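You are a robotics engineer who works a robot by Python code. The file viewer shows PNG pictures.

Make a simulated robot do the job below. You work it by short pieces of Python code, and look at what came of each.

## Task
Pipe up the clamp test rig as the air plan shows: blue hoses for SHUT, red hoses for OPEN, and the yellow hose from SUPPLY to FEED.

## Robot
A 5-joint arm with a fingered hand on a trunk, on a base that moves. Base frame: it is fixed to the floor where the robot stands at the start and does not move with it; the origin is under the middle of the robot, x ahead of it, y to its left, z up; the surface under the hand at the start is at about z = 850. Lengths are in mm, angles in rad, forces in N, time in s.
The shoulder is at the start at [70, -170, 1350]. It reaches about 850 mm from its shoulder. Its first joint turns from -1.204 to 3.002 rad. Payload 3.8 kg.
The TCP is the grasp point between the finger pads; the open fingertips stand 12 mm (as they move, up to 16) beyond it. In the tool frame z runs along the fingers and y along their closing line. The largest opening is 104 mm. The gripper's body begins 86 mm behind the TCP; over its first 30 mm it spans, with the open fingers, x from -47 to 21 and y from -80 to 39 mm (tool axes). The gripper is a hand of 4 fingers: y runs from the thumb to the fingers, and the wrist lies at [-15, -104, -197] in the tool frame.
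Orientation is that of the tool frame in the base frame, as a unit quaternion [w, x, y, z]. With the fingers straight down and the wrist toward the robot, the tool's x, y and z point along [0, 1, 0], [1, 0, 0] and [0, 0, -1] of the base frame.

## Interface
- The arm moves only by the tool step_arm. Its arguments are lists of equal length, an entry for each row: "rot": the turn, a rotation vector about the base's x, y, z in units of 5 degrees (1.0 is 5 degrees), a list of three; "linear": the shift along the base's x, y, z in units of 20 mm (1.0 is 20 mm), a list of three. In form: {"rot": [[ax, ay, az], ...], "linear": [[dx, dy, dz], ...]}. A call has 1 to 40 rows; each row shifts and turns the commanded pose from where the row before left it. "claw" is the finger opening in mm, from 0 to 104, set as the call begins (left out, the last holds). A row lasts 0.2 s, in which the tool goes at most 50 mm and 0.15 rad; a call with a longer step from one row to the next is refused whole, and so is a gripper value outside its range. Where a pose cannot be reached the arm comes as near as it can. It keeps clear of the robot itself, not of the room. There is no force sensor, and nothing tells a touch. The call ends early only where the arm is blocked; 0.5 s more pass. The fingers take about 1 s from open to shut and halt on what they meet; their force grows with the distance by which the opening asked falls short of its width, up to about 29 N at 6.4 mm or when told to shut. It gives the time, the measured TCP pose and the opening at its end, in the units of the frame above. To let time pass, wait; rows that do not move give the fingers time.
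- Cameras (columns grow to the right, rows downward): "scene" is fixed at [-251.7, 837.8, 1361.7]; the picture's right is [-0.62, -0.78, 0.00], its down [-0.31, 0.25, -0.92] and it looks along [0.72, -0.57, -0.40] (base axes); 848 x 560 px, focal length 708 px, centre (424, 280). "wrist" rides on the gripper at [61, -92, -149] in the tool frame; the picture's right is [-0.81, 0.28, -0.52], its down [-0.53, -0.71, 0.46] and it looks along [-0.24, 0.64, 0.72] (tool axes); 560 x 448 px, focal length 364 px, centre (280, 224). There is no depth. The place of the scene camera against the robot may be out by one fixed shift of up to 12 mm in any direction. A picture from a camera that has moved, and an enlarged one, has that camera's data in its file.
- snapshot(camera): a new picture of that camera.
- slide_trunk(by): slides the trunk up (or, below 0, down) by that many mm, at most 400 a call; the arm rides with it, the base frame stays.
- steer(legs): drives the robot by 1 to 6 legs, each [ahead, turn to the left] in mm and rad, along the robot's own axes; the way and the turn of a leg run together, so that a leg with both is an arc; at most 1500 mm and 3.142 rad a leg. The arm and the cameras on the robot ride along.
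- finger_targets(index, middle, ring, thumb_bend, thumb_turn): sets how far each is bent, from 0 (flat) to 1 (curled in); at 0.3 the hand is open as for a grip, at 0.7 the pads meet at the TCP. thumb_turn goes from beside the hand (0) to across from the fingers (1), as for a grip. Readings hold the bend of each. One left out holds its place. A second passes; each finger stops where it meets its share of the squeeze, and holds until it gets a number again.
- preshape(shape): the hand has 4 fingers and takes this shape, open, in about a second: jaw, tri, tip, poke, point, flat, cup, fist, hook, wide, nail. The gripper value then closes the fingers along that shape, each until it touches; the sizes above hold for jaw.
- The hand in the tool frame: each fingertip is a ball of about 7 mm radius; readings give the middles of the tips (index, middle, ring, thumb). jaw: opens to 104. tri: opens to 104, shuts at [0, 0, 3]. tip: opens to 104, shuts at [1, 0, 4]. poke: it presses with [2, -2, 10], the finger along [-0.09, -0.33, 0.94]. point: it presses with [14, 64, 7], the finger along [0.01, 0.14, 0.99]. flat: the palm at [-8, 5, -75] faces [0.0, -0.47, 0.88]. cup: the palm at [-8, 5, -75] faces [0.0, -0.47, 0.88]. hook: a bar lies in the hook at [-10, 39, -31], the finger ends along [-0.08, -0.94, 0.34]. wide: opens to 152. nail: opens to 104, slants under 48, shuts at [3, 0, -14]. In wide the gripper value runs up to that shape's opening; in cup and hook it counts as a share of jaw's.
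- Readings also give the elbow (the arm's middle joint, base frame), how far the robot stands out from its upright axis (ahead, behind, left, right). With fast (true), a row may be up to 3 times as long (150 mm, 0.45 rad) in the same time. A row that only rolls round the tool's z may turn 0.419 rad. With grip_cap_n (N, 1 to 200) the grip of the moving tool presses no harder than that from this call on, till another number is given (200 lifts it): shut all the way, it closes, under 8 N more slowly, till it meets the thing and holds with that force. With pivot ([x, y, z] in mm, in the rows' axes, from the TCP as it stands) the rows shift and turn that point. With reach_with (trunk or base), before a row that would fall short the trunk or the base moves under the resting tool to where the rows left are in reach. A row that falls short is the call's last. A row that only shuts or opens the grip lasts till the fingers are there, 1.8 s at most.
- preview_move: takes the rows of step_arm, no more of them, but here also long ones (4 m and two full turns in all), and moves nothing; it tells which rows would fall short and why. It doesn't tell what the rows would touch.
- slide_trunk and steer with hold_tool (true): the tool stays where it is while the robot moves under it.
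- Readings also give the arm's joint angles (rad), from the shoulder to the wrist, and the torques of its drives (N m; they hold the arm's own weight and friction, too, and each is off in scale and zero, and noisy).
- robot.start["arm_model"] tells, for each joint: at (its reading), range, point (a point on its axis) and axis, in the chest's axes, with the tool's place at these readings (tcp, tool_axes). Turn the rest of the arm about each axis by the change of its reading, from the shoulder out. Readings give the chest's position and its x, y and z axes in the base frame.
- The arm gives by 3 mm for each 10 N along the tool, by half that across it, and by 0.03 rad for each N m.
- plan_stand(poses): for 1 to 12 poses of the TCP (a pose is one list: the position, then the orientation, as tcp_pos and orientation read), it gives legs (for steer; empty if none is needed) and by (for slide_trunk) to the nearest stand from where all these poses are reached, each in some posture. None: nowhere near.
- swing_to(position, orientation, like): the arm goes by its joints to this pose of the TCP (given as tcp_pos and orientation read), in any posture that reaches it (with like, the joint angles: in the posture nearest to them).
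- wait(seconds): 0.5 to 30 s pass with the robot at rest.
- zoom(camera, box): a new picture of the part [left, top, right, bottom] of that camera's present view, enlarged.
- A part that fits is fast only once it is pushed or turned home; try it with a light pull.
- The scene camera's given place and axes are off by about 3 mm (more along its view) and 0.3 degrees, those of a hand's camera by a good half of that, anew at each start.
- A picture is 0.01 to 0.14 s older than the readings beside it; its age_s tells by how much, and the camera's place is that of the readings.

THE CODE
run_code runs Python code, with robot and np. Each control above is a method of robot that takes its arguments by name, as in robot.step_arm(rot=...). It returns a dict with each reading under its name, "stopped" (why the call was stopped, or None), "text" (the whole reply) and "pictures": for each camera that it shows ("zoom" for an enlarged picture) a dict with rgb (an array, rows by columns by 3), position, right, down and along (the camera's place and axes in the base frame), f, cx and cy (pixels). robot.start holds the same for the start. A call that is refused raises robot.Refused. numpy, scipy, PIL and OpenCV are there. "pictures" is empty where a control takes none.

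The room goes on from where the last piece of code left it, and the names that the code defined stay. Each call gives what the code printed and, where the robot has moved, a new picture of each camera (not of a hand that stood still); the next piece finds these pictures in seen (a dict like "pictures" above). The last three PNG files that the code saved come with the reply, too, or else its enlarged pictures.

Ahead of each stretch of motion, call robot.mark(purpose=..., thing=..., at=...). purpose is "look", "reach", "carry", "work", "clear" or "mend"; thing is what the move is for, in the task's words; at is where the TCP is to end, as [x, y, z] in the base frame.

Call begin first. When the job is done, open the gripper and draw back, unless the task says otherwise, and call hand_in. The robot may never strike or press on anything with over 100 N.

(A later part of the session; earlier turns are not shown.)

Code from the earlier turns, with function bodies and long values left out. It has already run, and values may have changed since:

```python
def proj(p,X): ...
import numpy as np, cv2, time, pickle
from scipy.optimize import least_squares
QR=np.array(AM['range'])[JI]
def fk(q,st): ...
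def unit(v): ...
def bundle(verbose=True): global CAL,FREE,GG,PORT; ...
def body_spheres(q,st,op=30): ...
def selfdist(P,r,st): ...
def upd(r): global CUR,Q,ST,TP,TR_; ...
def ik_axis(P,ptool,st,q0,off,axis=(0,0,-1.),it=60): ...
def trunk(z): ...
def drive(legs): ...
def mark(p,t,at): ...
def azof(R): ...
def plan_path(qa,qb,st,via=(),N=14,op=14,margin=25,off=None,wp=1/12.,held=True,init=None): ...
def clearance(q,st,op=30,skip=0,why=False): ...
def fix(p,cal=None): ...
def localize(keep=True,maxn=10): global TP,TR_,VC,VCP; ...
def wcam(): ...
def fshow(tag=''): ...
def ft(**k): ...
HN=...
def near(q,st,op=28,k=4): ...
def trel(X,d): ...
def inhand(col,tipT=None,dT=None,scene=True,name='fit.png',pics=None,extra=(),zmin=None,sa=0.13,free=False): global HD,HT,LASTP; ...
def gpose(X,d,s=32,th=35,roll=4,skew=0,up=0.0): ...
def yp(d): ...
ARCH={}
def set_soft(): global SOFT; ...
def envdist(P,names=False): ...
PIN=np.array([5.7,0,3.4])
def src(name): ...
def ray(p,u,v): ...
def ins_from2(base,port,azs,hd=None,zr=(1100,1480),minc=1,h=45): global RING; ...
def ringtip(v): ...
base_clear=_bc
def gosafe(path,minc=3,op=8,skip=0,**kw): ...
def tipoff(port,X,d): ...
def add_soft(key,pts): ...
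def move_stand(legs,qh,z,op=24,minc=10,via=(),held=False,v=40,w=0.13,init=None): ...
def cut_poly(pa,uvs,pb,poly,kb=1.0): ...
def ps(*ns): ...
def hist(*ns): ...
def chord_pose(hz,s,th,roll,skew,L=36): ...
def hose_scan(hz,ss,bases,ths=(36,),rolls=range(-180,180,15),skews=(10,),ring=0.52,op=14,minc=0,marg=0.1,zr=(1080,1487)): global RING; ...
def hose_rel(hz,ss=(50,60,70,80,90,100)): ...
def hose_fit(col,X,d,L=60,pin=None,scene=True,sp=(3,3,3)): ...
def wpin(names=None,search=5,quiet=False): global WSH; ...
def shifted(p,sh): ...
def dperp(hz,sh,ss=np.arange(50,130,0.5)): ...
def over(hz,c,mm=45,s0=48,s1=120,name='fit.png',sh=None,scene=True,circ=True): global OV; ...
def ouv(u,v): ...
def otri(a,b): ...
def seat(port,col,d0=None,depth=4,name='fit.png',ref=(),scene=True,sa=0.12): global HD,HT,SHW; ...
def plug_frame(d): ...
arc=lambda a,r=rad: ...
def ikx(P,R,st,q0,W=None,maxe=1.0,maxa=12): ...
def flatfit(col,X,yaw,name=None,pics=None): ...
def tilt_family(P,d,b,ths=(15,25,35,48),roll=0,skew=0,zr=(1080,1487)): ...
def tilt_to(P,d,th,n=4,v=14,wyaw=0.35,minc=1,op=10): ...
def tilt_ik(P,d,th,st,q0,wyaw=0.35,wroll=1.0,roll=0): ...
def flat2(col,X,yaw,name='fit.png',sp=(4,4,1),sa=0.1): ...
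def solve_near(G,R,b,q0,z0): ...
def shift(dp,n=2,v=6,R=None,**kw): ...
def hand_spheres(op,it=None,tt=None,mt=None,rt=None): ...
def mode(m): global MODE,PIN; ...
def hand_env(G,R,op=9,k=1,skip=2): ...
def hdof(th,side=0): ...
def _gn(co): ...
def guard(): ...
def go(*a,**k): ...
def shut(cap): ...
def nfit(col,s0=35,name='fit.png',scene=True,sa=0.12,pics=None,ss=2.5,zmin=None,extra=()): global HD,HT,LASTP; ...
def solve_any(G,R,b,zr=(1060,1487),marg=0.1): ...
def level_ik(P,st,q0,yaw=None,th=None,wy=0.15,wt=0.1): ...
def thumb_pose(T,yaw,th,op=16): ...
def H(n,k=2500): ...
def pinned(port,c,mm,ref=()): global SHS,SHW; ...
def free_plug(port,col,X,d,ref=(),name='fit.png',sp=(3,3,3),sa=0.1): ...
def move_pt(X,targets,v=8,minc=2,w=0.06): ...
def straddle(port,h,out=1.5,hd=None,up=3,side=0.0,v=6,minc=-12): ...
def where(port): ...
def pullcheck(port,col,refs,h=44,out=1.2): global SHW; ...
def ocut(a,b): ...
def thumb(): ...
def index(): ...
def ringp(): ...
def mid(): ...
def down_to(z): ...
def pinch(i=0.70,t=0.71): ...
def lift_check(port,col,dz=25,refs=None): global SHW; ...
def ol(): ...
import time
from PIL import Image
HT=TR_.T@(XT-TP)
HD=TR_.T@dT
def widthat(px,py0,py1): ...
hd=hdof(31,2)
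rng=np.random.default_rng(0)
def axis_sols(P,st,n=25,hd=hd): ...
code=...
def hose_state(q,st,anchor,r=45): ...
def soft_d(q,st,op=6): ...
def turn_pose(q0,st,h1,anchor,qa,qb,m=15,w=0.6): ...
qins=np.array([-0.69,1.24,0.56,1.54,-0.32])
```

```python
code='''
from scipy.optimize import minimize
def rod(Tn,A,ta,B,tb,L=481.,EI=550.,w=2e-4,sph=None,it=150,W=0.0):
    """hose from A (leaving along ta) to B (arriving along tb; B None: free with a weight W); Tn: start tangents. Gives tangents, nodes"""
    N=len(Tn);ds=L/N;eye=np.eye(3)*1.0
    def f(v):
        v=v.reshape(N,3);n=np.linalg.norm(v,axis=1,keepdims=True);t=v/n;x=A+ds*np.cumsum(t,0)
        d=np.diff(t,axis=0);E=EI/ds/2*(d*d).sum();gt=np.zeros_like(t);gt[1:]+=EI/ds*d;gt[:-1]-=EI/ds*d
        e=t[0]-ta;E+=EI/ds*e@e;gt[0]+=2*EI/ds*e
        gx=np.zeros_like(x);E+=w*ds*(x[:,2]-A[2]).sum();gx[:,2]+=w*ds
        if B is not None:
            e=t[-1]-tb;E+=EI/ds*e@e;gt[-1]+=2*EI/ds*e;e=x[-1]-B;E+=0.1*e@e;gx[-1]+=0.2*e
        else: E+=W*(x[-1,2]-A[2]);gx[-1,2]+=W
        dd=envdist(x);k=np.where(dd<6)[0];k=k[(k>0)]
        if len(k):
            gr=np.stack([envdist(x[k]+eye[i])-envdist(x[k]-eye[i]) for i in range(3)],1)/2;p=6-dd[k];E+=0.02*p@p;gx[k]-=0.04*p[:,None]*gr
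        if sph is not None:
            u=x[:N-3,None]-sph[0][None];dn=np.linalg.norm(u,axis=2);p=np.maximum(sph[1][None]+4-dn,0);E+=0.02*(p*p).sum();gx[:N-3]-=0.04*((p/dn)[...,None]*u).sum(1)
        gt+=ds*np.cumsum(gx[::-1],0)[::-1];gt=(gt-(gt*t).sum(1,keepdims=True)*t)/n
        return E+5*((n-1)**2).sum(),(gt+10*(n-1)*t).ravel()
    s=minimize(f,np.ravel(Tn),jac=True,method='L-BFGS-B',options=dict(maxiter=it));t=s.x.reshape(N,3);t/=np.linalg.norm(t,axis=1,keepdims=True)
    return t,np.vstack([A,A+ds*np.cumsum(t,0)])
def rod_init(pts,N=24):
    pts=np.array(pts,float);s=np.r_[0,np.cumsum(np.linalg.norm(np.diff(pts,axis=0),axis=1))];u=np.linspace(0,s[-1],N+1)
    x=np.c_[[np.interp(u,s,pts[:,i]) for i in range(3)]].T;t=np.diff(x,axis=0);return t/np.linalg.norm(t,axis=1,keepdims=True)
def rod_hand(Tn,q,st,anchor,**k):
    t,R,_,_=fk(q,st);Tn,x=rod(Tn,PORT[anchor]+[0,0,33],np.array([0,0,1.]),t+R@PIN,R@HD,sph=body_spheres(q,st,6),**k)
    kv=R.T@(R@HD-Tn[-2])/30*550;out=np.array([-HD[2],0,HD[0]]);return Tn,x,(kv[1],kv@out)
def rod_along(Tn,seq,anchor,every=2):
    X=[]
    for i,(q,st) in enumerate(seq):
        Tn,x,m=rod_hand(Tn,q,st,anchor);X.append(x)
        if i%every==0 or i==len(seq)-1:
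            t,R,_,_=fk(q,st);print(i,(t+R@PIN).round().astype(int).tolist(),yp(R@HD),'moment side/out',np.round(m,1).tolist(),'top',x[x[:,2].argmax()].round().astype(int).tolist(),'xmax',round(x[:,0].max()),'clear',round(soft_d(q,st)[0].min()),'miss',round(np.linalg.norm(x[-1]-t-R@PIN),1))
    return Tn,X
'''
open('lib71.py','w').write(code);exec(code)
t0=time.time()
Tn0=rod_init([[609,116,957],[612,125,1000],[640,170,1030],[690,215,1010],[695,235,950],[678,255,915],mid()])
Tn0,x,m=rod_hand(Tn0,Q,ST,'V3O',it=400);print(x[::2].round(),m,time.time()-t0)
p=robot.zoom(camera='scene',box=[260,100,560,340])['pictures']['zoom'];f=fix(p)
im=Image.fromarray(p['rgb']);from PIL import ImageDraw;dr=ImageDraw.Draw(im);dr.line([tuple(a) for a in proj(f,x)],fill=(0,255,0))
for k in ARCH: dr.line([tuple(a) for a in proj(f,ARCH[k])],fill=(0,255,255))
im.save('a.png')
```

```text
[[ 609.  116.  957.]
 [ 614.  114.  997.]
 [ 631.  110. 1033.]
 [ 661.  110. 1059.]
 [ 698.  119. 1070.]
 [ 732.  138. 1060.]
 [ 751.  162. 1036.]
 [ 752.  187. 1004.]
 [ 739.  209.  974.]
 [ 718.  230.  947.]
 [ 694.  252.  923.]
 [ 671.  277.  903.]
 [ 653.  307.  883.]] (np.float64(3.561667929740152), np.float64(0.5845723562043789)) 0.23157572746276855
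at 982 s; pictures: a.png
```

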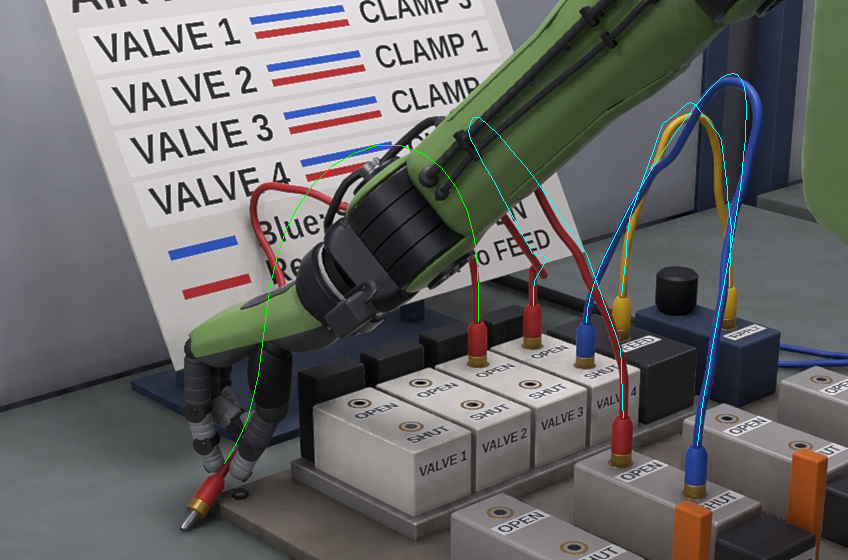

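```python
def turn_pose2(q0,st,h1,anchor,qb,pend,m=22,w=1.0):
    hs=np.linspace(st[2],h1,22)
    def res(q):
        r=[]
        for h in hs:
            s=st.copy();s[2]=h;d,sd=soft_d(q,s);L,y,o=hose_state(q,s,anchor)
            r+=[np.maximum(m-d,0)/5,[max(L-430,0)/25]]
        t,R,_,_=fk(q,s)
        r+=[np.maximum(30-sd,0)/5,np.maximum(0.15-np.minimum(q-QR[:,0],QR[:,1]-q),0)*40,(q-qb)*w,((t+R@PIN)[:2]-pend)/60]
        return np.concatenate([np.ravel(a) for a in r])
    s=least_squares(res,q0,max_nfev=30);return s.x,s.cost
st=np.r_[ST[:3],1480];h1=0.52
qs_,c=turn_pose2(np.array([-1.,1.44,0.57,1.26,0.34]),st,h1,'V3O',qins,np.array([470,-100]));print(qs_.round(2),c)
seq=[(Q,np.r_[ST[:3],z]) for z in np.linspace(ST[3],1480,4)]
P1=plan_path(Q,qs_,st,via=[(640,290,1060)],op=6,margin=25,wa=0.5)
seq+=[(q,st) for q in P1[::len(P1)//10]]+[(qs_,np.r_[ST[:2],h,1480]) for h in np.linspace(ST[2],h1,12)]
s2=np.r_[ST[:2],h1,1480];seq+=[(qs_+(qins-qs_)*u,s2) for u in (.33,.66,1)]+[(qins,np.r_[s2[:3],z]) for z in (1430,1380,1330)]
Tn,XX=rod_along(Tn0,seq,'V3O',1)
```

```text
[-0.87  1.4   0.61  1.37  0.08] 0.1502660059172832
0 [653, 307, 883] (111, -30) moment side/out [3.6, 0.6] top [698, 119, 1070] xmax 754 clear -5 miss 0.3
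1 [653, 307, 913] (111, -30) moment side/out [3.9, 1.8] top [700, 105, 1069] xmax 761 clear 7 miss 0.4
2 [653, 307, 942] (111, -30) moment side/out [4.2, 2.6] top [719, 99, 1069] xmax 765 clear 5 miss 0.4
3 [653, 307, 972] (111, -30) moment side/out [4.3, 1.9] top [725, 101, 1085] xmax 759 clear 13 miss 0.4
4 [653, 307, 972] (111, -30) moment side/out [4.3, 1.9] top [725, 101, 1085] xmax 759 clear 13 miss 0.4
5 [650, 307, 992] (127, -34) moment side/out [2.7, 1.8] top [736, 120, 1097] xmax 758 clear 21 miss 0.3
6 [646, 304, 1008] (143, -37) moment side/out [1.4, 1.8] top [747, 141, 1105] xmax 757 clear 37 miss 0.3
7 [643, 301, 1024] (157, -40) moment side/out [0.1, 1.9] top [754, 162, 1113] xmax 757 clear 44 miss 0.3
8 [641, 297, 1040] (169, -42) moment side/out [-1.1, 1.9] top [756, 183, 1122] xmax 756 clear 39 miss 0.3
9 [640, 292, 1055] (179, -45) moment side/out [-2.1, 1.8] top [755, 203, 1132] xmax 755 clear 43 miss 0.3
10 [640, 286, 1068] (-173, -48) moment side/out [-3.0, 1.5] top [751, 200, 1145] xmax 752 clear 53 miss 0.3
11 [641, 277, 1080] (-165, -52) moment side/out [-3.7, 1.1] top [743, 212, 1159] xmax 747 clear 65 miss 0.3
12 [644, 266, 1092] (-159, -57) moment side/out [-4.2, 0.5] top [736, 199, 1175] xmax 739 clear 79 miss 0.3
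13 [647, 253, 1102] (-151, -62) moment side/out [-4.6, -0.4] top [724, 181, 1193] xmax 726 clear 78 miss 0.3
14 [651, 239, 1111] (-143, -67) moment side/out [-4.5, -1.8] top [703, 161, 1211] xmax 703 clear 70 miss 0.3
15 [643, 204, 1111] (-146, -67) moment side/out [-4.5, -0.7] top [705, 150, 1206] xmax 711 clear 49 miss 0.2
16 [634, 170, 1111] (-148, -67) moment side/out [-4.3, 0.9] top [715, 126, 1197] xmax 732 clear 32 miss 0.2
17 [623, 136, 1111] (-151, -67) moment side/out [-2.6, 2.9] top [708, 139, 1186] xmax 772 clear 24 miss 0.2
18 [611, 103, 1111] (-154, -67) moment side/out [0.7, 2.9] top [691, 168, 1192] xmax 724 clear 24 miss 0.2
19 [597, 70, 1111] (-157, -67) moment side/out [0.7, 2.4] top [673, 132, 1200] xmax 706 clear 43 miss 0.2
20 [581, 38, 1111] (-160, -67) moment side/out [0.6, 2.2] top [669, 112, 1206] xmax 694 clear 32 miss 0.2
21 [564, 7, 1111] (-162, -67) moment side/out [0.6, 2.2] top [654, 77, 1209] xmax 682 clear 35 miss 0.2
22 [545, -23, 1111] (-165, -67) moment side/out [0.8, 2.3] top [637, 45, 1209] xmax 670 clear 28 miss 0.2
23 [525, -52, 1111] (-168, -67) moment side/out [1.2, 2.6] top [619, 16, 1206] xmax 656 clear 40 miss 0.2
24 [504, -80, 1111] (-171, -67) moment side/out [1.7, 3.0] top [600, -10, 1202] xmax 641 clear 62 miss 0.2
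25 [481, -107, 1111] (-174, -67) moment side/out [2.4, 3.5] top [579, -34, 1195] xmax 626 clear 89 miss 0.2
26 [478, -99, 1111] (-174, -74) moment side/out [2.5, 3.8] top [566, -23, 1201] xmax 619 clear 91 miss 0.2
27 [476, -88, 1110] (-179, -82) moment side/out [2.6, 4.1] top [552, -10, 1206] xmax 614 clear 91 miss 0.3
28 [474, -76, 1109] (112, -88) moment side/out [2.8, 4.4] top [536, 4, 1210] xmax 610 clear 85 miss 0.3
29 [474, -76, 1059] (112, -88) moment side/out [1.8, 2.9] top [537, 6, 1185] xmax 610 clear 83 miss 0.3
30 [474, -76, 1009] (112, -88) moment side/out [1.0, 1.7] top [548, 21, 1160] xmax 610 clear 40 miss 0.3
31 [474, -76, 959] (112, -88) moment side/out [0.4, 0.7] top [546, 18, 1136] xmax 609 clear -8 miss 0.3
at 982 s; pictures: none, as the robot has not moved
```

```python
def turn_pose2(q0,st,h1,anchor,qb,pend,m=25,w=1.0,k=20):
    hs=np.linspace(st[2],h1,22)
    def res(q):
        r=[]
        for h in hs:
            s=st.copy();s[2]=h;d,sd=soft_d(q,s);L,y,o=hose_state(q,s,anchor)
            r+=[np.maximum(m-d,0)/5,[max(L-430,0)/25]]
        t,R,_,_=fk(q,s)
        r+=[np.maximum(30-sd,0)/5,np.maximum(0.15-np.minimum(q-QR[:,0],QR[:,1]-q),0)*40,(q-qb)*w,((t+R@PIN)[:2]-pend)/k]
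        return np.concatenate([np.ravel(a) for a in r])
    s=least_squares(res,q0,max_nfev=30);return s.x,s.cost
qs_,c=turn_pose2(qs_,st,h1,'V3O',qins,np.array([455,-85]));print(qs_.round(2),c)
for h in np.linspace(ST[2],h1,7):
    s=np.r_[ST[:2],h,1480];t,R,_,_=fk(qs_,s);print((t+R@PIN).round().tolist(),yp(R@HD),np.round(hose_state(qs_,s,'V3O'),1).tolist(),round(soft_d(qs_,s)[0].min()))
t,R,_,_=fk(qs_,st)
mark('carry','red hose plug to CLAMP 4 OPEN',PORT['C4O']+[0,0,48])
trunk(1480);pinch_ok=CUR['opening']>2.5;print(CUR['opening'])
if pinch_ok:
    P1=plan_path(Q,qs_,ST,via=[(632,295,1065)],op=6,margin=25,wa=0.5);gosafe(P1,minc=5,op=6,v=22,w=0.11,acc=5)
    X,d=inhand('red',free=True,name=None);PP=over(lambda s:(X-d*s,),X-d*70,mm=90,s0=0,s1=110)
```

```text
[-0.88  1.39  0.54  1.65 -0.5 ] 0.13178750152086882
[625.0, 245.0, 1146.0] (-51, -81) [394.7, -0.1, -0.6] 51
[611.0, 184.0, 1146.0] (-56, -81) [389.3, -0.1, -0.3] 27
[591.0, 125.0, 1146.0] (-62, -81) [390.2, -0.1, 0.0] 26
[566.0, 67.0, 1146.0] (-67, -81) [372.8, 0.0, 0.3] 35
[536.0, 12.0, 1146.0] (-72, -81) [376.3, 0.1, 0.6] 33
[501.0, -40.0, 1146.0] (-77, -81) [397.9, 0.3, 0.9] 64
[462.0, -89.0, 1146.0] (-82, -81) [432.3, 0.4, 1.2] 103
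t 983.7 stopped None tcp [655.0, 300.4, 973.5] op 4.6 st [-61.4, 374.0, 1.057, 1475.5] q [-0.69, 1.17, 1.18, -0.02, 1.52] model-meas [2.3, -0.9, -0.2] 0.08
4.6
path: min clear (11.0, 'wrist', 'arch') at 0.0 self 236 z 973.0 1148.0 len 196.0
t 990.6 stopped None tcp [622.5, 246.7, 1149.2] op 5.1 st [-62.5, 374.2, 1.057, 1482.5] q [-0.89, 1.39, 0.56, 1.63, -0.5] model-meas [1.3, 1.1, 1.5] 0.08
   joints allow a turn about the tool's z of : [0.0, 0.0]
   rows 28 end err [-1.2, 0.4, 0.7] [-0.19, 0.01, -0.14]
t 990.6 n [52, 48] tip [625.2, 253.1, 1084.9] yaw/pitch 77 -84.0 | theta 40.8 side 12.3 op 5.1 s/y/deep {'i': [53.6, 10.3, -1.1], 'm': [93.3, -7.4, -17.1], 'r': [90.0, 3.7, 10.1], 't': [59.8, -9.6, -1.1]}
at 991 s; pictures: scene, wrist, fit.png
```

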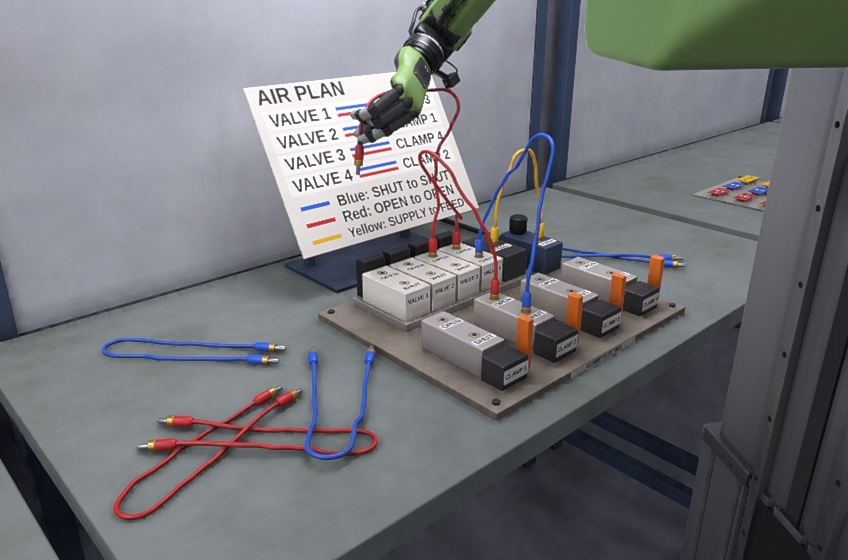

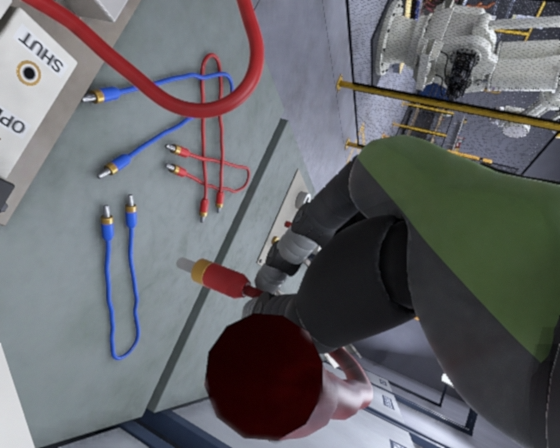

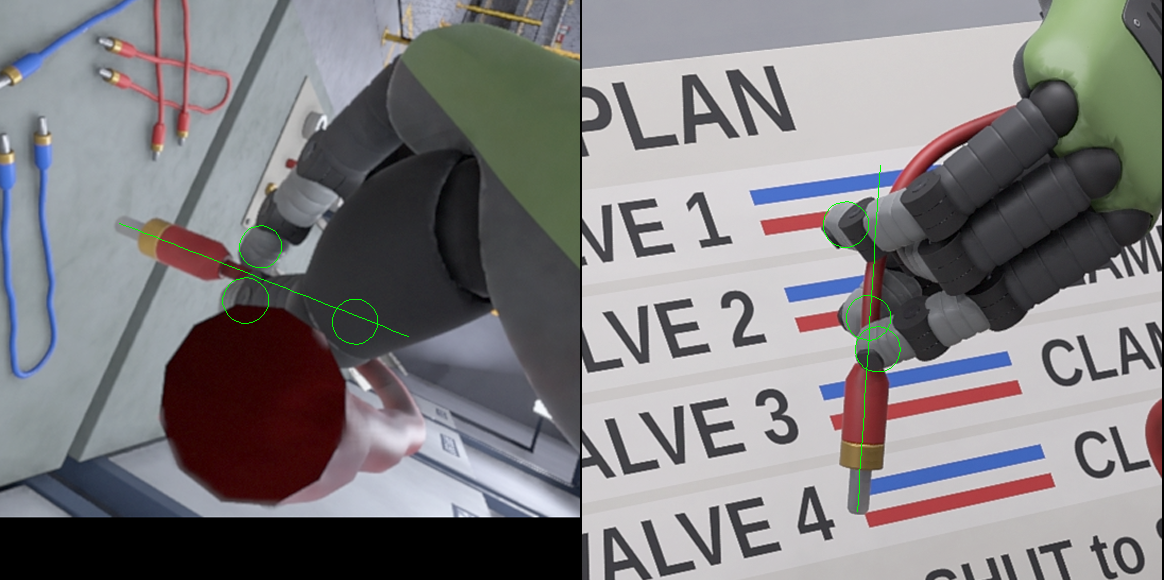

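```python
p=robot.zoom(camera='scene',box=[320,20,560,270])['pictures']['zoom'];Image.fromarray(p['rgb']).save('a.png')
print(wcam()['position'].round(),azof(TR_))
```

```text
[ 639.   70. 1201.] 59.22652173291541
at 991 s; pictures: a.png
```

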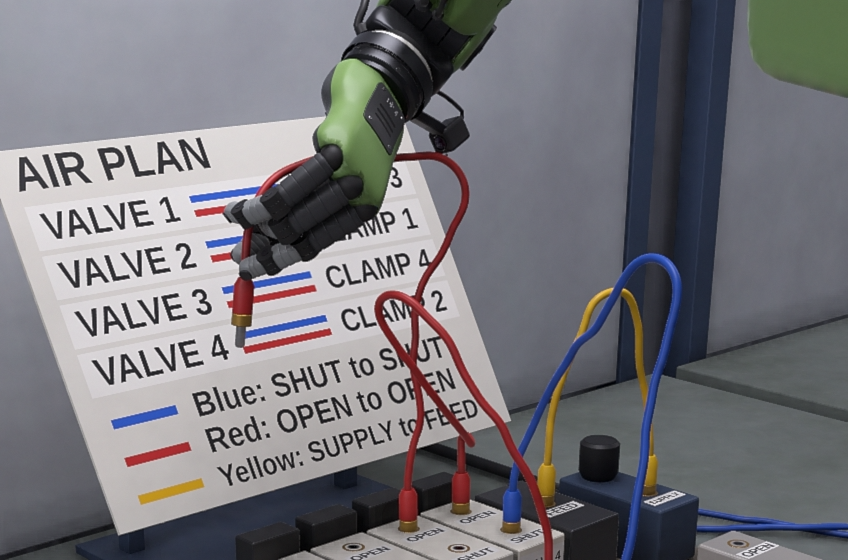

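```python
Tn1=rod_init([[609,116,957],[612,112,1050],[630,75,1130],[645,60,1170],[640,100,1195],[630,170,1205],[622,230,1200],mid()])
seq=[(Q,np.r_[ST[:2],h,ST[3]]) for h in np.linspace(ST[2],h1,13)]
Tn,XX=rod_along(Tn1,seq,'V3O',1)
for i in (0,3,4,5,6,8): print(XX[i][::3].round().astype(int).tolist())
```

```text
0 [625, 247, 1144] (77, -84) moment side/out [-3.7, -3.1] top [653, 160, 1233] xmax 661 clear 50 miss 0.2
1 [618, 216, 1144] (75, -84) moment side/out [-3.4, -3.0] top [642, 130, 1234] xmax 651 clear 40 miss 0.2
2 [611, 186, 1144] (72, -84) moment side/out [-3.2, -3.2] top [629, 98, 1233] xmax 638 clear 26 miss 0.2
3 [602, 156, 1144] (70, -84) moment side/out [-2.9, -3.6] top [612, 65, 1230] xmax 624 clear 23 miss 0.2
4 [591, 126, 1144] (67, -84) moment side/out [-4.0, -2.9] top [615, 57, 1226] xmax 654 clear 16 miss 0.2
5 [579, 97, 1144] (64, -84) moment side/out [-3.9, 3.4] top [644, 96, 1232] xmax 722 clear 28 miss 0.2
6 [566, 69, 1144] (62, -84) moment side/out [-0.9, 5.0] top [627, 119, 1239] xmax 677 clear 34 miss 0.2
7 [552, 41, 1144] (59, -84) moment side/out [0.2, 5.1] top [602, 100, 1241] xmax 651 clear 31 miss 0.2
8 [537, 14, 1144] (57, -84) moment side/out [0.7, 5.2] top [582, 76, 1242] xmax 635 clear 31 miss 0.2
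9 [520, -12, 1144] (54, -84) moment side/out [1.2, 5.4] top [565, 53, 1240] xmax 623 clear 44 miss 0.3
10 [502, -38, 1144] (52, -84) moment side/out [1.6, 5.8] top [548, 30, 1237] xmax 614 clear 61 miss 0.3
11 [483, -63, 1144] (49, -84) moment side/out [2.0, 6.3] top [531, 9, 1232] xmax 610 clear 81 miss 0.3
12 [463, -87, 1144] (47, -84) moment side/out [2.6, 7.0] top [514, -11, 1225] xmax 609 clear 98 miss 0.3
[[609, 116, 957], [615, 104, 1016], [629, 82, 1070], [646, 69, 1126], [659, 80, 1183], [660, 122, 1224], [648, 180, 1231], [631, 227, 1199], [625, 247, 1144]]
[[609, 116, 957], [612, 97, 1013], [618, 57, 1058], [623, 19, 1104], [624, 4, 1161], [618, 29, 1214], [609, 85, 1230], [602, 135, 1200], [602, 156, 1144]]
[[609, 116, 957], [618, 97, 1013], [635, 57, 1054], [650, 17, 1096], [654, -6, 1150], [640, 9, 1206], [615, 57, 1226], [596, 105, 1199], [591, 127, 1144]]
[[609, 116, 957], [628, 118, 1014], [668, 120, 1059], [705, 120, 1106], [722, 115, 1162], [699, 105, 1216], [644, 96, 1232], [594, 94, 1201], [579, 97, 1144]]
[[609, 116, 957], [622, 127, 1015], [647, 148, 1065], [670, 166, 1117], [677, 167, 1176], [655, 144, 1226], [613, 105, 1237], [577, 75, 1202], [566, 69, 1144]]
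[[609, 116, 957], [616, 125, 1016], [628, 141, 1073], [635, 151, 1132], [629, 141, 1190], [605, 108, 1233], [571, 60, 1238], [543, 23, 1202], [536, 14, 1144]]
at 991 s; pictures: none, as the robot has not moved
```

```python
print([round(float(np.min(base_clear(np.r_[ST[:2],h,ST[3]])))) for h in (1.0,0.8,0.6,0.52)] if True else 0)
drive([[0,h1-ST[2]]]);fshow()
X,d=inhand('red',free=True,name=None);PP=over(lambda s:(X-d*s,),X-d*70,mm=90,s0=0,s1=110)
```

```text
Traceback (most recent call last):
  File "code565", line 1, in <module>
    print([round(float(np.min(base_clear(np.r_[ST[:2],h,ST[3]])))) for h in (1.0,0.8,0.6,0.52)] if True else 0)
                              ~~~~~~~~~~^^^^^^^^^^^^^^^^^^^^^^^
TypeError: base_clear() missing 2 required positional arguments: 'y' and 'h'
at 991 s; pictures: none, as the robot has not moved
```

```python
cl=[round(float(np.min(base_clear(ST[0],ST[1],h)))) for h in (1.0,0.8,0.6,0.52)];print(cl);assert min(cl)>10
drive([[0,h1-ST[2]]]);fshow()
X,d=inhand('red',free=True,name=None);PP=over(lambda s:(X-d*s,),X-d*70,mm=90,s0=0,s1=110)
```

```text
[129, 135, 122, 113]
t 992.7 stopped None tcp [461.8, -84.5, 1150.3] op 0.1 st [-63.8, 375.2, 0.52, 1481.9] q [-0.89, 1.39, 0.56, 1.63, -0.5] model-meas [-0.7, -0.4, -0.1] 0.08
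 t 992.7 fingers op 0.1 bend [0.69, 0.86, 0.75, 0.7, 0.99] [[5.7, 7.4, 4.1], [-8.7, -13.6, -30.2], [-25.9, -3.3, -8.5], [5.0, -7.2, 2.5]] 
t 992.7 n [24, 0] tip [472.1, -97.0, 1096.9] yaw/pitch 19 -56.6 | theta 66.3 side -0.1 op 0.1 s/y/deep {'i': [41.8, 12.8, 24.7], 'm': [78.9, -8.3, 24.1], 'r': [66.0, 2.0, 48.6], 't': [43.5, -1.8, 24.7]}
at 993 s; pictures: scene, wrist, fit.png
```

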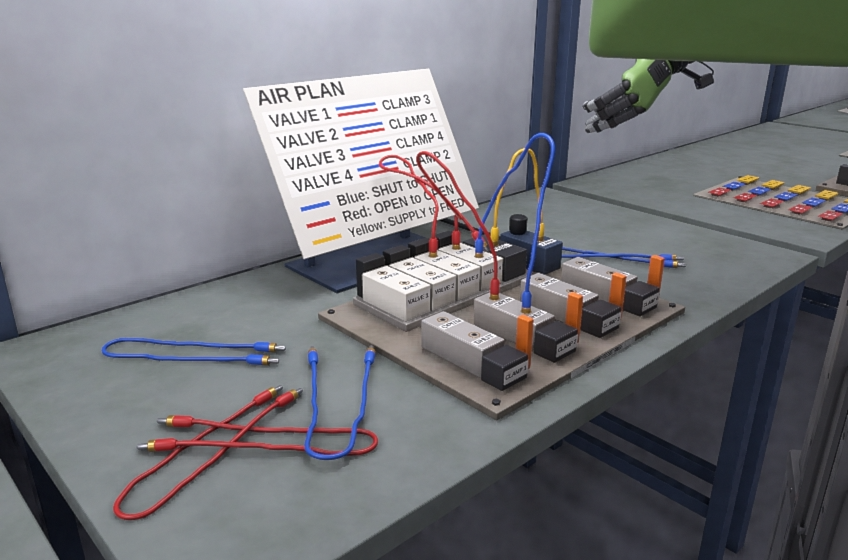

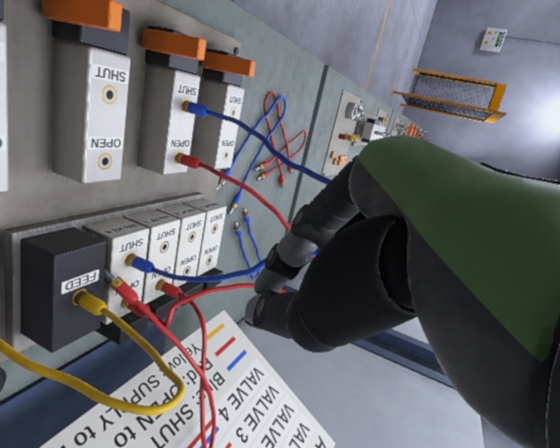

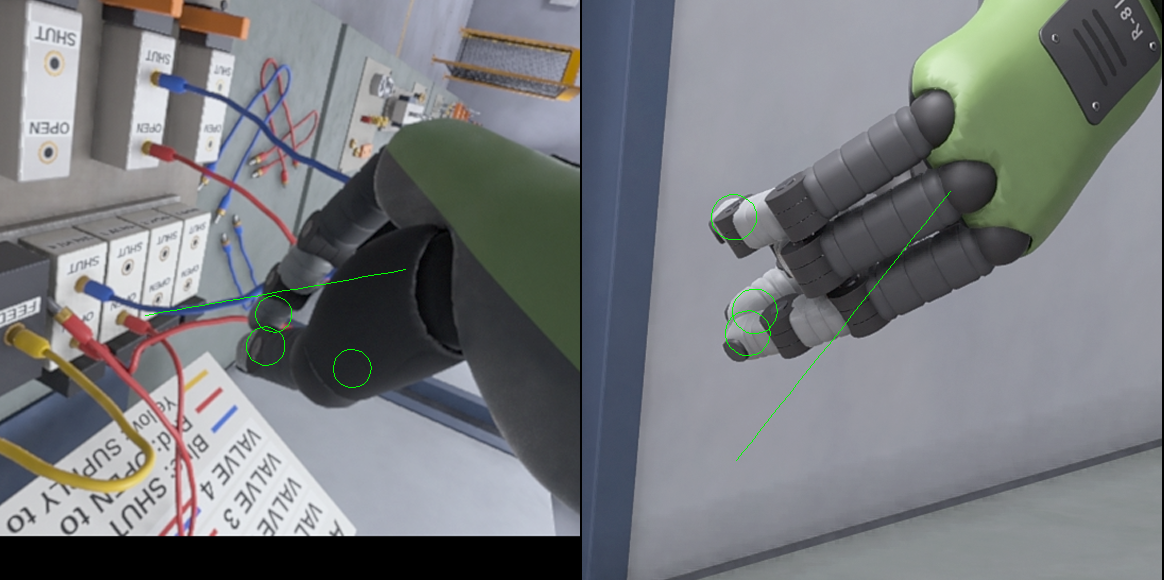

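```python
upd(robot.wait(seconds=1.5))
p=robot.zoom(camera='scene',box=[350,120,590,330])['pictures']['zoom'];Image.fromarray(p['rgb']).save('a.png')
p=robot.zoom(camera='wrist',box=[20,200,300,448])['pictures']['zoom'];Image.fromarray(p['rgb']).save('b.png')
```

```text
at 995 s; pictures: scene, wrist, a.png, b.png
```

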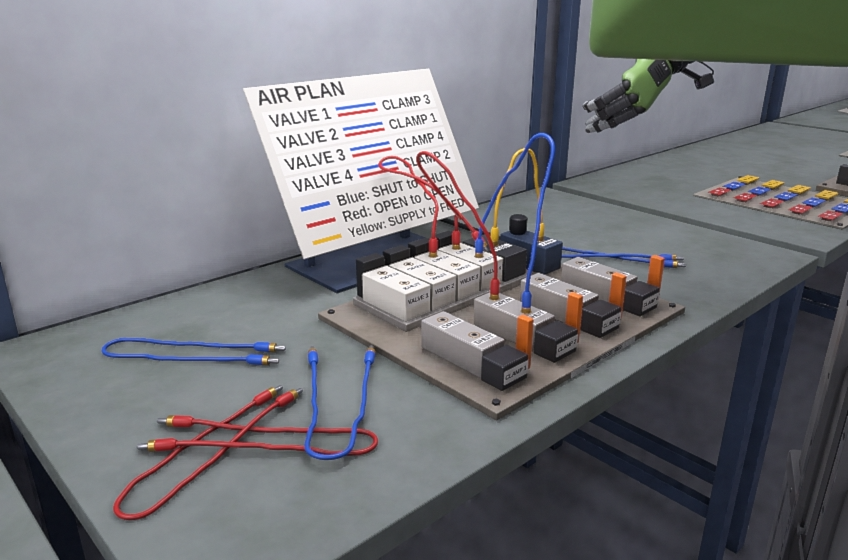

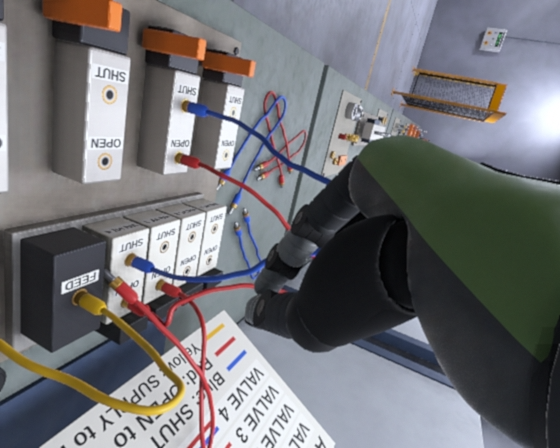

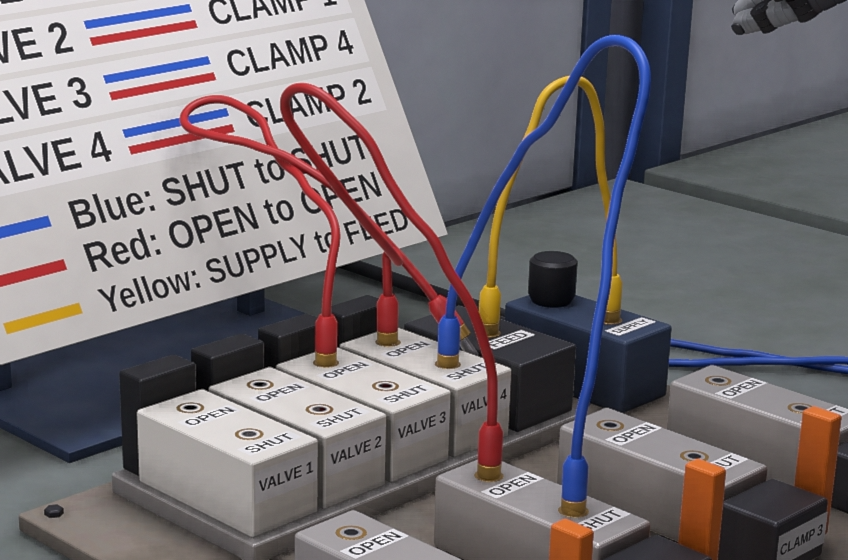

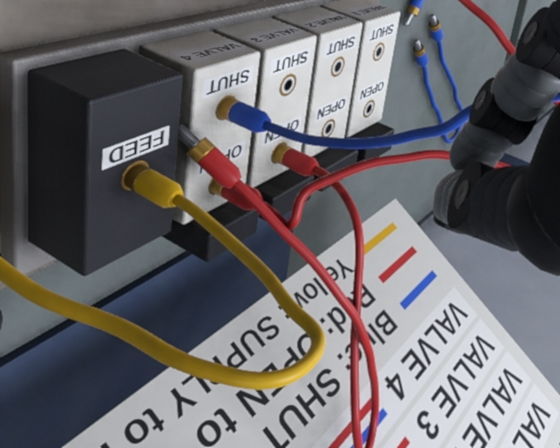

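```python
mark('mend','red hose plug that slipped',[600,45,970])
SHW=wpin(['V3S','V2S','C3O','C3S','V1S'])
PP=over(None,np.array([605,45,975.]),mm=85,sh=SHW,circ=False);print(PORT['FEED'],PORT['V4O'],PORT['SUP'])
```

```text
wpin ['C3O', 'C3S'] [-1.8  1.2  0.8] res 0.03
[585.6   -3.26 924.39] [613.17  60.66 924.39] [ 567.48 -102.54  916.43]
at 995 s; pictures: fit.png
```

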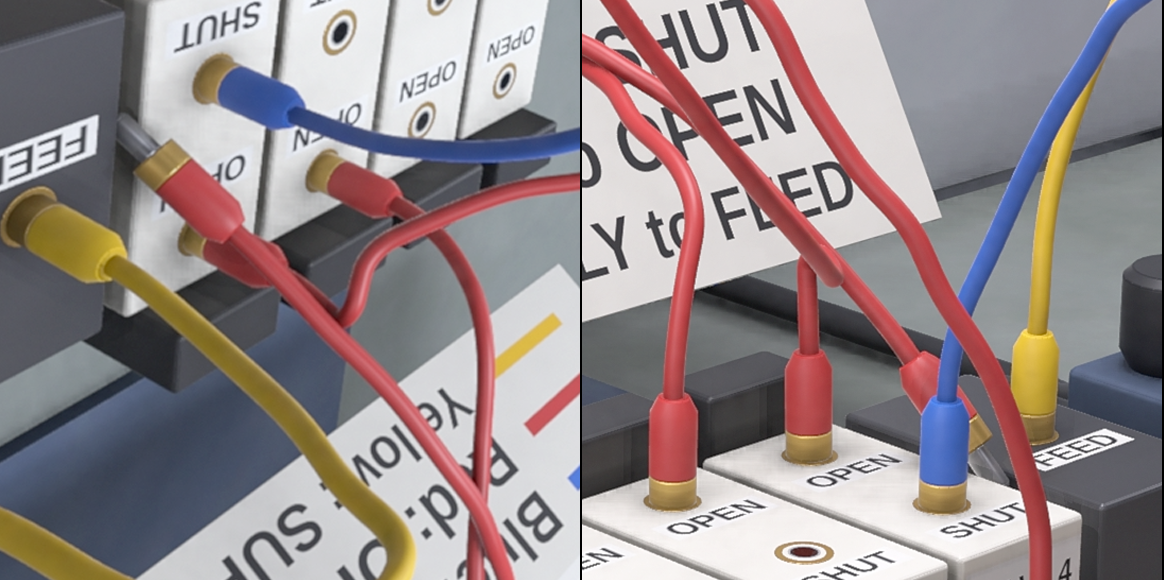

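```python
a=otri((238,236),(910,362));b=otri((122,120),(996,478));print(yp(unit(b-a)),np.linalg.norm(a-b))
print('T');LT=ocut([(238,236),(280,278),(330,325),(380,375),(430,435),(480,510),(500,560)],[(910,362),(875,318),(840,275),(790,215),(740,160),(690,105),(640,68),(590,45)])
print('R');LR=ocut([(300,292),(335,318),(352,305),(365,262),(400,232),(460,205),(520,190),(575,183)],[(808,345),(808,270),(830,272),(815,245),(770,190),(720,130),(670,65),(620,5)])
print('Y');LY=ocut([(120,268),(170,310),(230,360),(290,410),(340,470),(390,515)],[(1038,330),(1044,250),(1055,170),(1080,100),(1105,50),(1112,0)])
print('A');LA=ocut([(302,116),(360,138),(430,148),(500,152),(570,138)],[(947,395),(958,320),(995,230),(1040,140),(1090,60),(1130,10)])
```

```text
tri [593.1  40.7 955.9] gap 1.9
   tri [567.1  27.1 922.2] gap 2.5
(-152, -49) 44.70095184930174
T
(np.float64(242.50534508702782), np.float64(184.6165604602815)) [593.8  41.1 956.5]
(np.float64(274.1096399540526), np.float64(216.22085532730634)) [604.3  46.8 969.3]
(np.float64(311.7338005100346), np.float64(251.58756624992938)) [616.4  54.1 984.4]
(np.float64(349.35796106601657), np.float64(289.2117268059113)) [ 629.8   61.7 1000. ]
(np.float64(386.9821216219985), np.float64(334.36071947308966)) [ 646.9   69.5 1016.6]
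(np.float64(424.60628217798046), np.float64(390.7969603070626)) [ 671.4   79.9 1033.6]
R
(np.float64(289.15930417644546), np.float64(226.75562028298128)) [615.7  60.3 966.9]
(np.float64(315.4962165656328), np.float64(246.3201837720919)) [614.8  55.9 984.4]
(np.float64(328.2884311546667), np.float64(236.5379020275366)) [610.9  59.8 986.7]
(np.float64(338.070712899222), np.float64(204.18112394939212)) [603.5  71.2 980.5]
(np.float64(364.40762528840935), np.float64(181.60662761580295)) [594.1  79.5 985.3]
(np.float64(409.5566179555877), np.float64(161.28958091557269)) [ 580.8   86.7 1000. ]
(np.float64(454.705610622766), np.float64(150.0023327487781)) [ 574.8   99.7 1012.3]
(np.float64(496.09218723434617), np.float64(144.73495027094066)) [ 571.3  112.1 1024.4]
Y
(np.float64(153.7123261749104), np.float64(208.69602321610995)) [585.2  -4.2 959.3]
(np.float64(191.33648673089237), np.float64(240.30031808313478)) [586.9  -6.8 980.1]
(np.float64(236.4854793980707), np.float64(277.9244786391167)) [ 587.9  -10.8 1004.5]
(np.float64(281.63447206524904), np.float64(315.5486391950987)) [ 584.3  -19.5 1031. ]
(np.float64(319.258632621231), np.float64(360.69763186227703)) [ 584.5  -27.5 1052.9]
A
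(np.float64(290.6642705986847), np.float64(94.31857512592481)) [558.5  57.1 958.9]
(np.float64(334.3082968436238), np.float64(110.87320577055688)) [556.4  55.9 981.4]
(np.float64(334.3082968436238), np.float64(110.87320577055688)) [556.3  55.8 981.5]
(np.float64(386.9821216219985), np.float64(118.39803788175327)) [ 547.7   51.8 1007.9]
(np.float64(439.65594640037324), np.float64(121.40797072623182)) [ 537.7   47.6 1032.4]
(np.float64(492.32977117874793), np.float64(110.87320577055688)) [ 525.4   46.9 1052.2]
at 995 s; pictures: none, as the robot has not moved
```

```python
dT=unit(LT[0]-LT[2])*0.5+unit(b-a)*0.5;dT=unit(dT);XT=np.array([593.4,40.9,956.2])+dT*48;print(XT.round(1),yp(dT))
HT=np.array([54.4,3.2,33.3]);HD=unit([0.86,0.03,0.51])
print(ARCH['r'][::4].round().tolist());print(ARCH['y'][::4].round().tolist());print(ARCH['a'][::4].round().tolist())
RING=ringtip(0.3);res_=[]
for th in (26,33,40):
  for ro in range(-60,61,15):
    for sk in (-8,0,8):
        G,R=gpose(XT,dT,58,th,ro,sk)
        for q,z in solve_any(G,R,ST):
            if z<1486:
                n=near(q,np.r_[ST[:3],z],14,4);res_.append((n[0][2],th,ro,sk,round(z),q.round(2).tolist(),[(a[0],a[1],round(a[2])) for a in n]))
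for r in sorted(res_,key=lambda r:-r[0])[:14]: print(r[1:])
```

```text
[565.2  25.4 920.5] (-151, -48)
[[444.0, 130.0, 941.0], [445.0, 133.0, 979.0], [453.0, 140.0, 1015.0], [465.0, 148.0, 1050.0], [490.0, 155.0, 1078.0], [516.0, 162.0, 1104.0], [548.0, 167.0, 1124.0], [572.0, 155.0, 1104.0], [573.0, 134.0, 1072.0], [576.0, 113.0, 1041.0], [582.0, 90.0, 1011.0], [601.0, 61.0, 997.0], [613.0, 61.0, 967.0]]
[[586.0, -3.0, 958.0], [586.0, -6.0, 984.0], [587.0, -9.0, 1010.0], [586.0, -16.0, 1036.0], [585.0, -25.0, 1060.0], [583.0, -35.0, 1085.0], [577.0, -56.0, 1099.0], [573.0, -74.0, 1082.0], [571.0, -87.0, 1060.0], [569.0, -93.0, 1035.0], [568.0, -98.0, 1009.0], [568.0, -101.0, 983.0], [568.0, -102.0, 957.0]]
[[559.0, 57.0, 957.0], [550.0, 54.0, 1000.0], [530.0, 50.0, 1045.0], [506.0, 46.0, 1087.0], [483.0, 43.0, 1121.0], [463.0, 42.0, 1144.0], [446.0, 44.0, 1153.0], [432.0, 50.0, 1147.0], [419.0, 59.0, 1126.0], [408.0, 74.0, 1092.0], [397.0, 93.0, 1048.0], [387.0, 112.0, 999.0], [382.0, 125.0, 952.0]]
(40, -15, 8, 1187, [-0.98, 2.0, 0.66, 1.47, 0.82], [('mpip', 'arch', -5), ('mdip', 'arch', -4), ('ipip', 'arch', -4), ('rtip', 'plugV3O', 1)])
(26, -45, 8, 1370, [-1.02, 1.83, 1.38, 0.12, 0.68], [('wrist', 'arch', -6), ('mdip', 'arch', -6), ('wr1', 'arch', -6), ('flange', 'arch', -4)])
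(26, 0, -8, 1186, [-0.98, 1.98, 0.65, 1.55, 0.36], [('flange', 'arch', -6), ('rpip', 'arch', -6), ('mdip', 'arch', -4), ('mpip', 'arch', -2)])
(26, -30, 8, 1340, [-0.96, 1.79, 1.18, 0.58, 0.58], [('mpip', 'arch', -6), ('mdip', 'arch', -5), ('mprox', 'arch', -3), ('itip', 'plugV4O', -1)])
(33, -30, 8, 1328, [-1.02, 1.88, 1.1, 0.71, 0.73], [('mdip', 'arch', -8), ('iprox', 'arch', -4), ('mpip', 'arch', -3), ('itip', 'plugV4O', -1)])
(33, -15, 0, 1269, [-1.04, 1.96, 0.86, 1.16, 0.6], [('mpip', 'arch', -8), ('mdip', 'arch', -8), ('rtip', 'plugV3O', -3), ('mprox', 'arch', 2)])
(26, -15, 0, 1288, [-0.98, 1.88, 0.96, 1.03, 0.47], [('mpip', 'arch', -8), ('mdip', 'arch', -5), ('rtip', 'plugV3O', 1), ('flange', 'arch', 2)])
(33, -15, 8, 1237, [-0.95, 1.91, 0.82, 1.25, 0.69], [('mpip', 'arch', -9), ('flange', 'arch', -6), ('mdip', 'arch', -4), ('ipip', 'arch', 0)])
(26, -30, 0, 1351, [-1.05, 1.87, 1.19, 0.54, 0.54], [('mprox', 'arch', -10), ('mdip', 'arch', -6), ('mpip', 'arch', -2), ('rmcp', 'arch', 0)])
(26, -15, 8, 1266, [-0.9, 1.83, 0.93, 1.1, 0.56], [('flange', 'arch', -10), ('mpip', 'arch', -8), ('mdip', 'arch', -3), ('wr1', 'arch', -2)])
(33, 0, -8, 1134, [-1.03, 2.07, 0.46, 1.76, 0.48], [('fa', 'arch', -20), ('mdip', 'arch', -7), ('mpip', 'arch', -7), ('rpip', 'arch', 1)])
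(33, 0, -8, 1100, [-1.01, 2.09, 0.38, 1.85, 0.51], [('fa', 'arch', -38), ('fa', 'arch', -9), ('mdip', 'arch', -7), ('mpip', 'arch', -7)])
at 995 s; pictures: none, as the robot has not moved
```

```python
r_=ARCH['r'];add_soft('r',list(r_[:35])+[[571,112,1024],[575,100,1012],[581,87,1000],[594,79.5,985],[603,71,981],[611,60,987],[614,57,984],[614,60,957]])
def near2(q,st,op=14,k=5):
    P,r=body_spheres(q,st,op);out=[]
    for key,C in ARCH.items():
        d=np.linalg.norm(P[:,None]-C[None],axis=2)-r[:,None]-3
        for i in np.where(d.min(1)<4)[0]: out.append((round(d[i].min()),i,key,C[d[i].argmin()].round().astype(int).tolist()))
    return sorted(out)[:k]
import itertools
nm=[k for k in globals() if 'NAME' in k or k in('HN','SN','BN')];print(nm,HN[:60] if isinstance(HN,list) else HN)
res_=[]
for ring in (0.0,):
 RING=ringtip(ring)
 for th,ro,sk in itertools.product((24,30,36),range(-60,1,10),(0,6,12)):
        G,R=gpose(XT,dT,58,th,ro,sk)
        for q,z in solve_any(G,R,ST):
            if 1230<z<1486:
                n=near(q,np.r_[ST[:3],z],12,8);res_.append((sum(max(3-a[2],0)**2*(1 if a[1]=='arch' else 3) for a in n),th,ro,sk,round(z),q,[(a[0],a[1],round(a[2])) for a in n[:4]]))
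for r in sorted(res_,key=lambda r:r[0])[:6]: print(round(r[0]),r[1:5],r[5].round(2),r[6],'\n      ',near2(r[5],np.r_[ST[:3],r[4]],12))
```

```text
['HN'] ['itip', 'ttip', 'idip', 'ipip', 'iprox', 'imcp', 'tip_', 'tmcp', 'thenar', 'tbase', 'mtip', 'mdip', 'mpip', 'mprox', 'rtip', 'rdip', 'rpip', 'rprox', 'rmcp', 'palm1', 'palm2', 'palm3', 'palm4', 'flange', 'wr1', 'wrist', 'cam', 'cam2', 'fa', 'fa', 'fa', 'fa', 'ua', 'ua', 'ua', 'ua']
16 (24, -20, 6, 1306) [-0.93  1.8   1.05  0.87  0.5 ] [('mpip', 'arch', 1), ('ipip', 'arch', 1), ('itip', 'plugV4O', 1), ('flange', 'arch', 3)] 
       [(0, np.int64(12), 'r', [590, 82, 990]), (2, np.int64(3), 'r', [584, 85, 997]), (3, np.int64(23), 'y', [583, -35, 1085])]
24 (30, -10, 0, 1239) [-0.99  1.94  0.8   1.29  0.54] [('flange', 'arch', -2), ('mpip', 'arch', 2), ('mdip', 'arch', 4), ('itip', 'plugV4O', 4)] 
       [(-1, np.int64(23), 'y', [583, -35, 1085]), (3, np.int64(12), 'r', [590, 82, 990]), (4, np.int64(11), 'r', [613, 58, 985])]
30 (30, -20, 6, 1291) [-0.98  1.87  0.98  0.98  0.62] [('ipip', 'arch', -2), ('itip', 'plugV4O', 2), ('mpip', 'arch', 2), ('flange', 'arch', 3)] 
       [(-2, np.int64(3), 'r', [584, 85, 997]), (1, np.int64(12), 'r', [590, 82, 990]), (3, np.int64(23), 'y', [583, -35, 1085]), (4, np.int64(11), 'r', [613, 58, 985])]
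36 (24, -20, 0, 1318) [-0.99  1.84  1.07  0.83  0.45] [('mpip', 'arch', -3), ('itip', 'plugV4O', 2), ('ipip', 'arch', 4), ('rprox', 'arch', 4)] 
       [(-2, np.int64(12), 'r', [590, 82, 990]), (3, np.int64(3), 'r', [584, 85, 997])]
44 (30, -20, 0, 1307) [-1.04  1.91  1.    0.92  0.56] [('mpip', 'arch', -3), ('ipip', 'arch', 0), ('itip', 'plugV4O', 2), ('mdip', 'arch', 3)] 
       [(-3, np.int64(12), 'r', [590, 82, 990]), (0, np.int64(3), 'r', [584, 85, 997]), (3, np.int64(11), 'r', [613, 58, 985])]
57 (36, -20, 6, 1271) [-1.02  1.94  0.89  1.11  0.73] [('ipip', 'arch', -4), ('mdip', 'arch', 1), ('itip', 'plugV4O', 2), ('idip', 'arch', 3)] 
       [(-4, np.int64(3), 'r', [584, 85, 997]), (1, np.int64(11), 'r', [613, 58, 985]), (3, np.int64(2), 'r', [602, 72, 981]), (3, np.int64(12), 'r', [590, 82, 990])]
at 995 s; pictures: none, as the robot has not moved
```

```python
RING=ringtip(0.0);G,R=gpose(XT,dT,58,26,-17,4);(qg,zg),=[s for s in solve_any(G,R,ST) if s[1]>1230];print(qg.round(2),zg,G.round())
for dz in (190,150,120,100,80,60,45,30,15,0):
    s=np.r_[ST[:3],zg+dz];print(dz,[(a[0],a[1],round(a[2])) for a in near(qg,s,12,4)],[(a[0],HN[a[1]],a[2]) for a in near2(qg,s,12,3)])
print(R.round(2))
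```

```text
[-0.95  1.84  0.98  1.    0.52] 1289.208978911329 [599.  44. 964.]
190 [('rtip', 'arch', 62), ('rdip', 'arch', 74), ('ttip', 'arch', 88), ('rpip', 'arch', 94)] []
150 [('rtip', 'arch', 32), ('rdip', 'arch', 43), ('rpip', 'arch', 63), ('tip_', 'arch', 64)] []
120 [('rtip', 'arch', 17), ('rdip', 'arch', 24), ('rpip', 'arch', 43), ('tip_', 'arch', 48)] []
100 [('rtip', 'arch', 15), ('rdip', 'arch', 16), ('rpip', 'arch', 32), ('tip_', 'arch', 41)] []
80 [('rdip', 'arch', 12), ('rtip', 'arch', 18), ('rpip', 'arch', 22), ('tip_', 'arch', 33)] []
60 [('rdip', 'arch', 12), ('rpip', 'arch', 14), ('rtip', 'arch', 24), ('tip_', 'arch', 26)] []
45 [('rpip', 'arch', 9), ('rdip', 'arch', 16), ('itip', 'arch', 16), ('idip', 'arch', 17)] []
30 [('itip', 'arch', 6), ('rpip', 'arch', 7), ('idip', 'arch', 9), ('ipip', 'arch', 13)] []
15 [('idip', 'arch', 3), ('ipip', 'arch', 5), ('itip', 'arch', 6), ('rpip', 'arch', 8)] [(3, 'idip', 'r')]
0 [('flange', 'arch', -1), ('mpip', 'arch', 1), ('ipip', 'arch', 2), ('itip', 'plugV4O', 2)] [(-1, 'flange', 'y'), (1, 'mpip', 'r'), (2, 'ipip', 'r')]
[[-0.88 -0.23  0.42]
 [-0.27  0.96 -0.03]
 [-0.4  -0.14 -0.91]]
at 995 s; pictures: none, as the robot has not moved
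```

```python
mark('mend','red hose plug that slipped',G)
ft(index=0.64,thumb_bend=0.655,thumb_turn=0.965,ring=0.0)
path=plan_path(Q,qg,ST,op=14,held=False,margin=25);gosafe(path,minc=5,op=14,v=30,w=0.13)
trunk(zg+38)
SHW=wpin(['V3S','V2S','V2O','V1O','V1S'])
PP=over(lambda s:(XT-dT*s,),XT-dT*58+[0,0,10],mm=60,s0=0,s1=110,sh=SHW);trel(XT,dT)
```

```text
{'index': 0.64, 'thumb_bend': 0.655, 'thumb_turn': 0.965, 'ring': 0.0} t 996.0 fingers op 15.3 bend [0.64, 0.86, 0.37, 0.65, 0.99] [[5.6, 14.6, 4.0], [-8.7, -13.6, -30.2], [-28.1, 49.9, 3.7], [4.6, -15.5, 3.2]] 
path: min clear (24.4, 'rtip', 'arch') at 0.24 self 248 z 1150.0 1162.0 len 191.0
t 999.1 stopped None tcp [601.3, 45.7, 1160.8] op 15.4 st [-62.8, 375.3, 0.52, 1481.9] q [-0.95, 1.84, 0.98, 1.0, 0.52] model-meas [1.4, 1.1, 1.3] 0.1
   joints allow a turn about the tool's z of : [0.0, -0.175]
   rows 11 end err [0.2, -0.2, -0.7] [0.42, -0.01, -0.3]
t 1001.5 stopped None tcp [601.7, 45.0, 1006.4] op 15.4 st [-63.3, 375.3, 0.52, 1326.1] q [-0.95, 1.84, 0.98, 1.01, 0.52] model-meas [-0.0, 0.7, 0.9] 0.14
wpin ['V3S', 'V2S', 'V2O', 'V1O'] [ 0.1 -0.7  0.5] res 0.07
  theta 26.1 side -4.2 {'i': [85.8, 6.9, 24.3], 'm': [111.6, -23.2, 48.7], 'r': [138.9, 85.9, 32.5], 't': [85.7, -23.5, 24.4]} op 15.4
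at 1001 s; pictures: scene, wrist, fit.png
```

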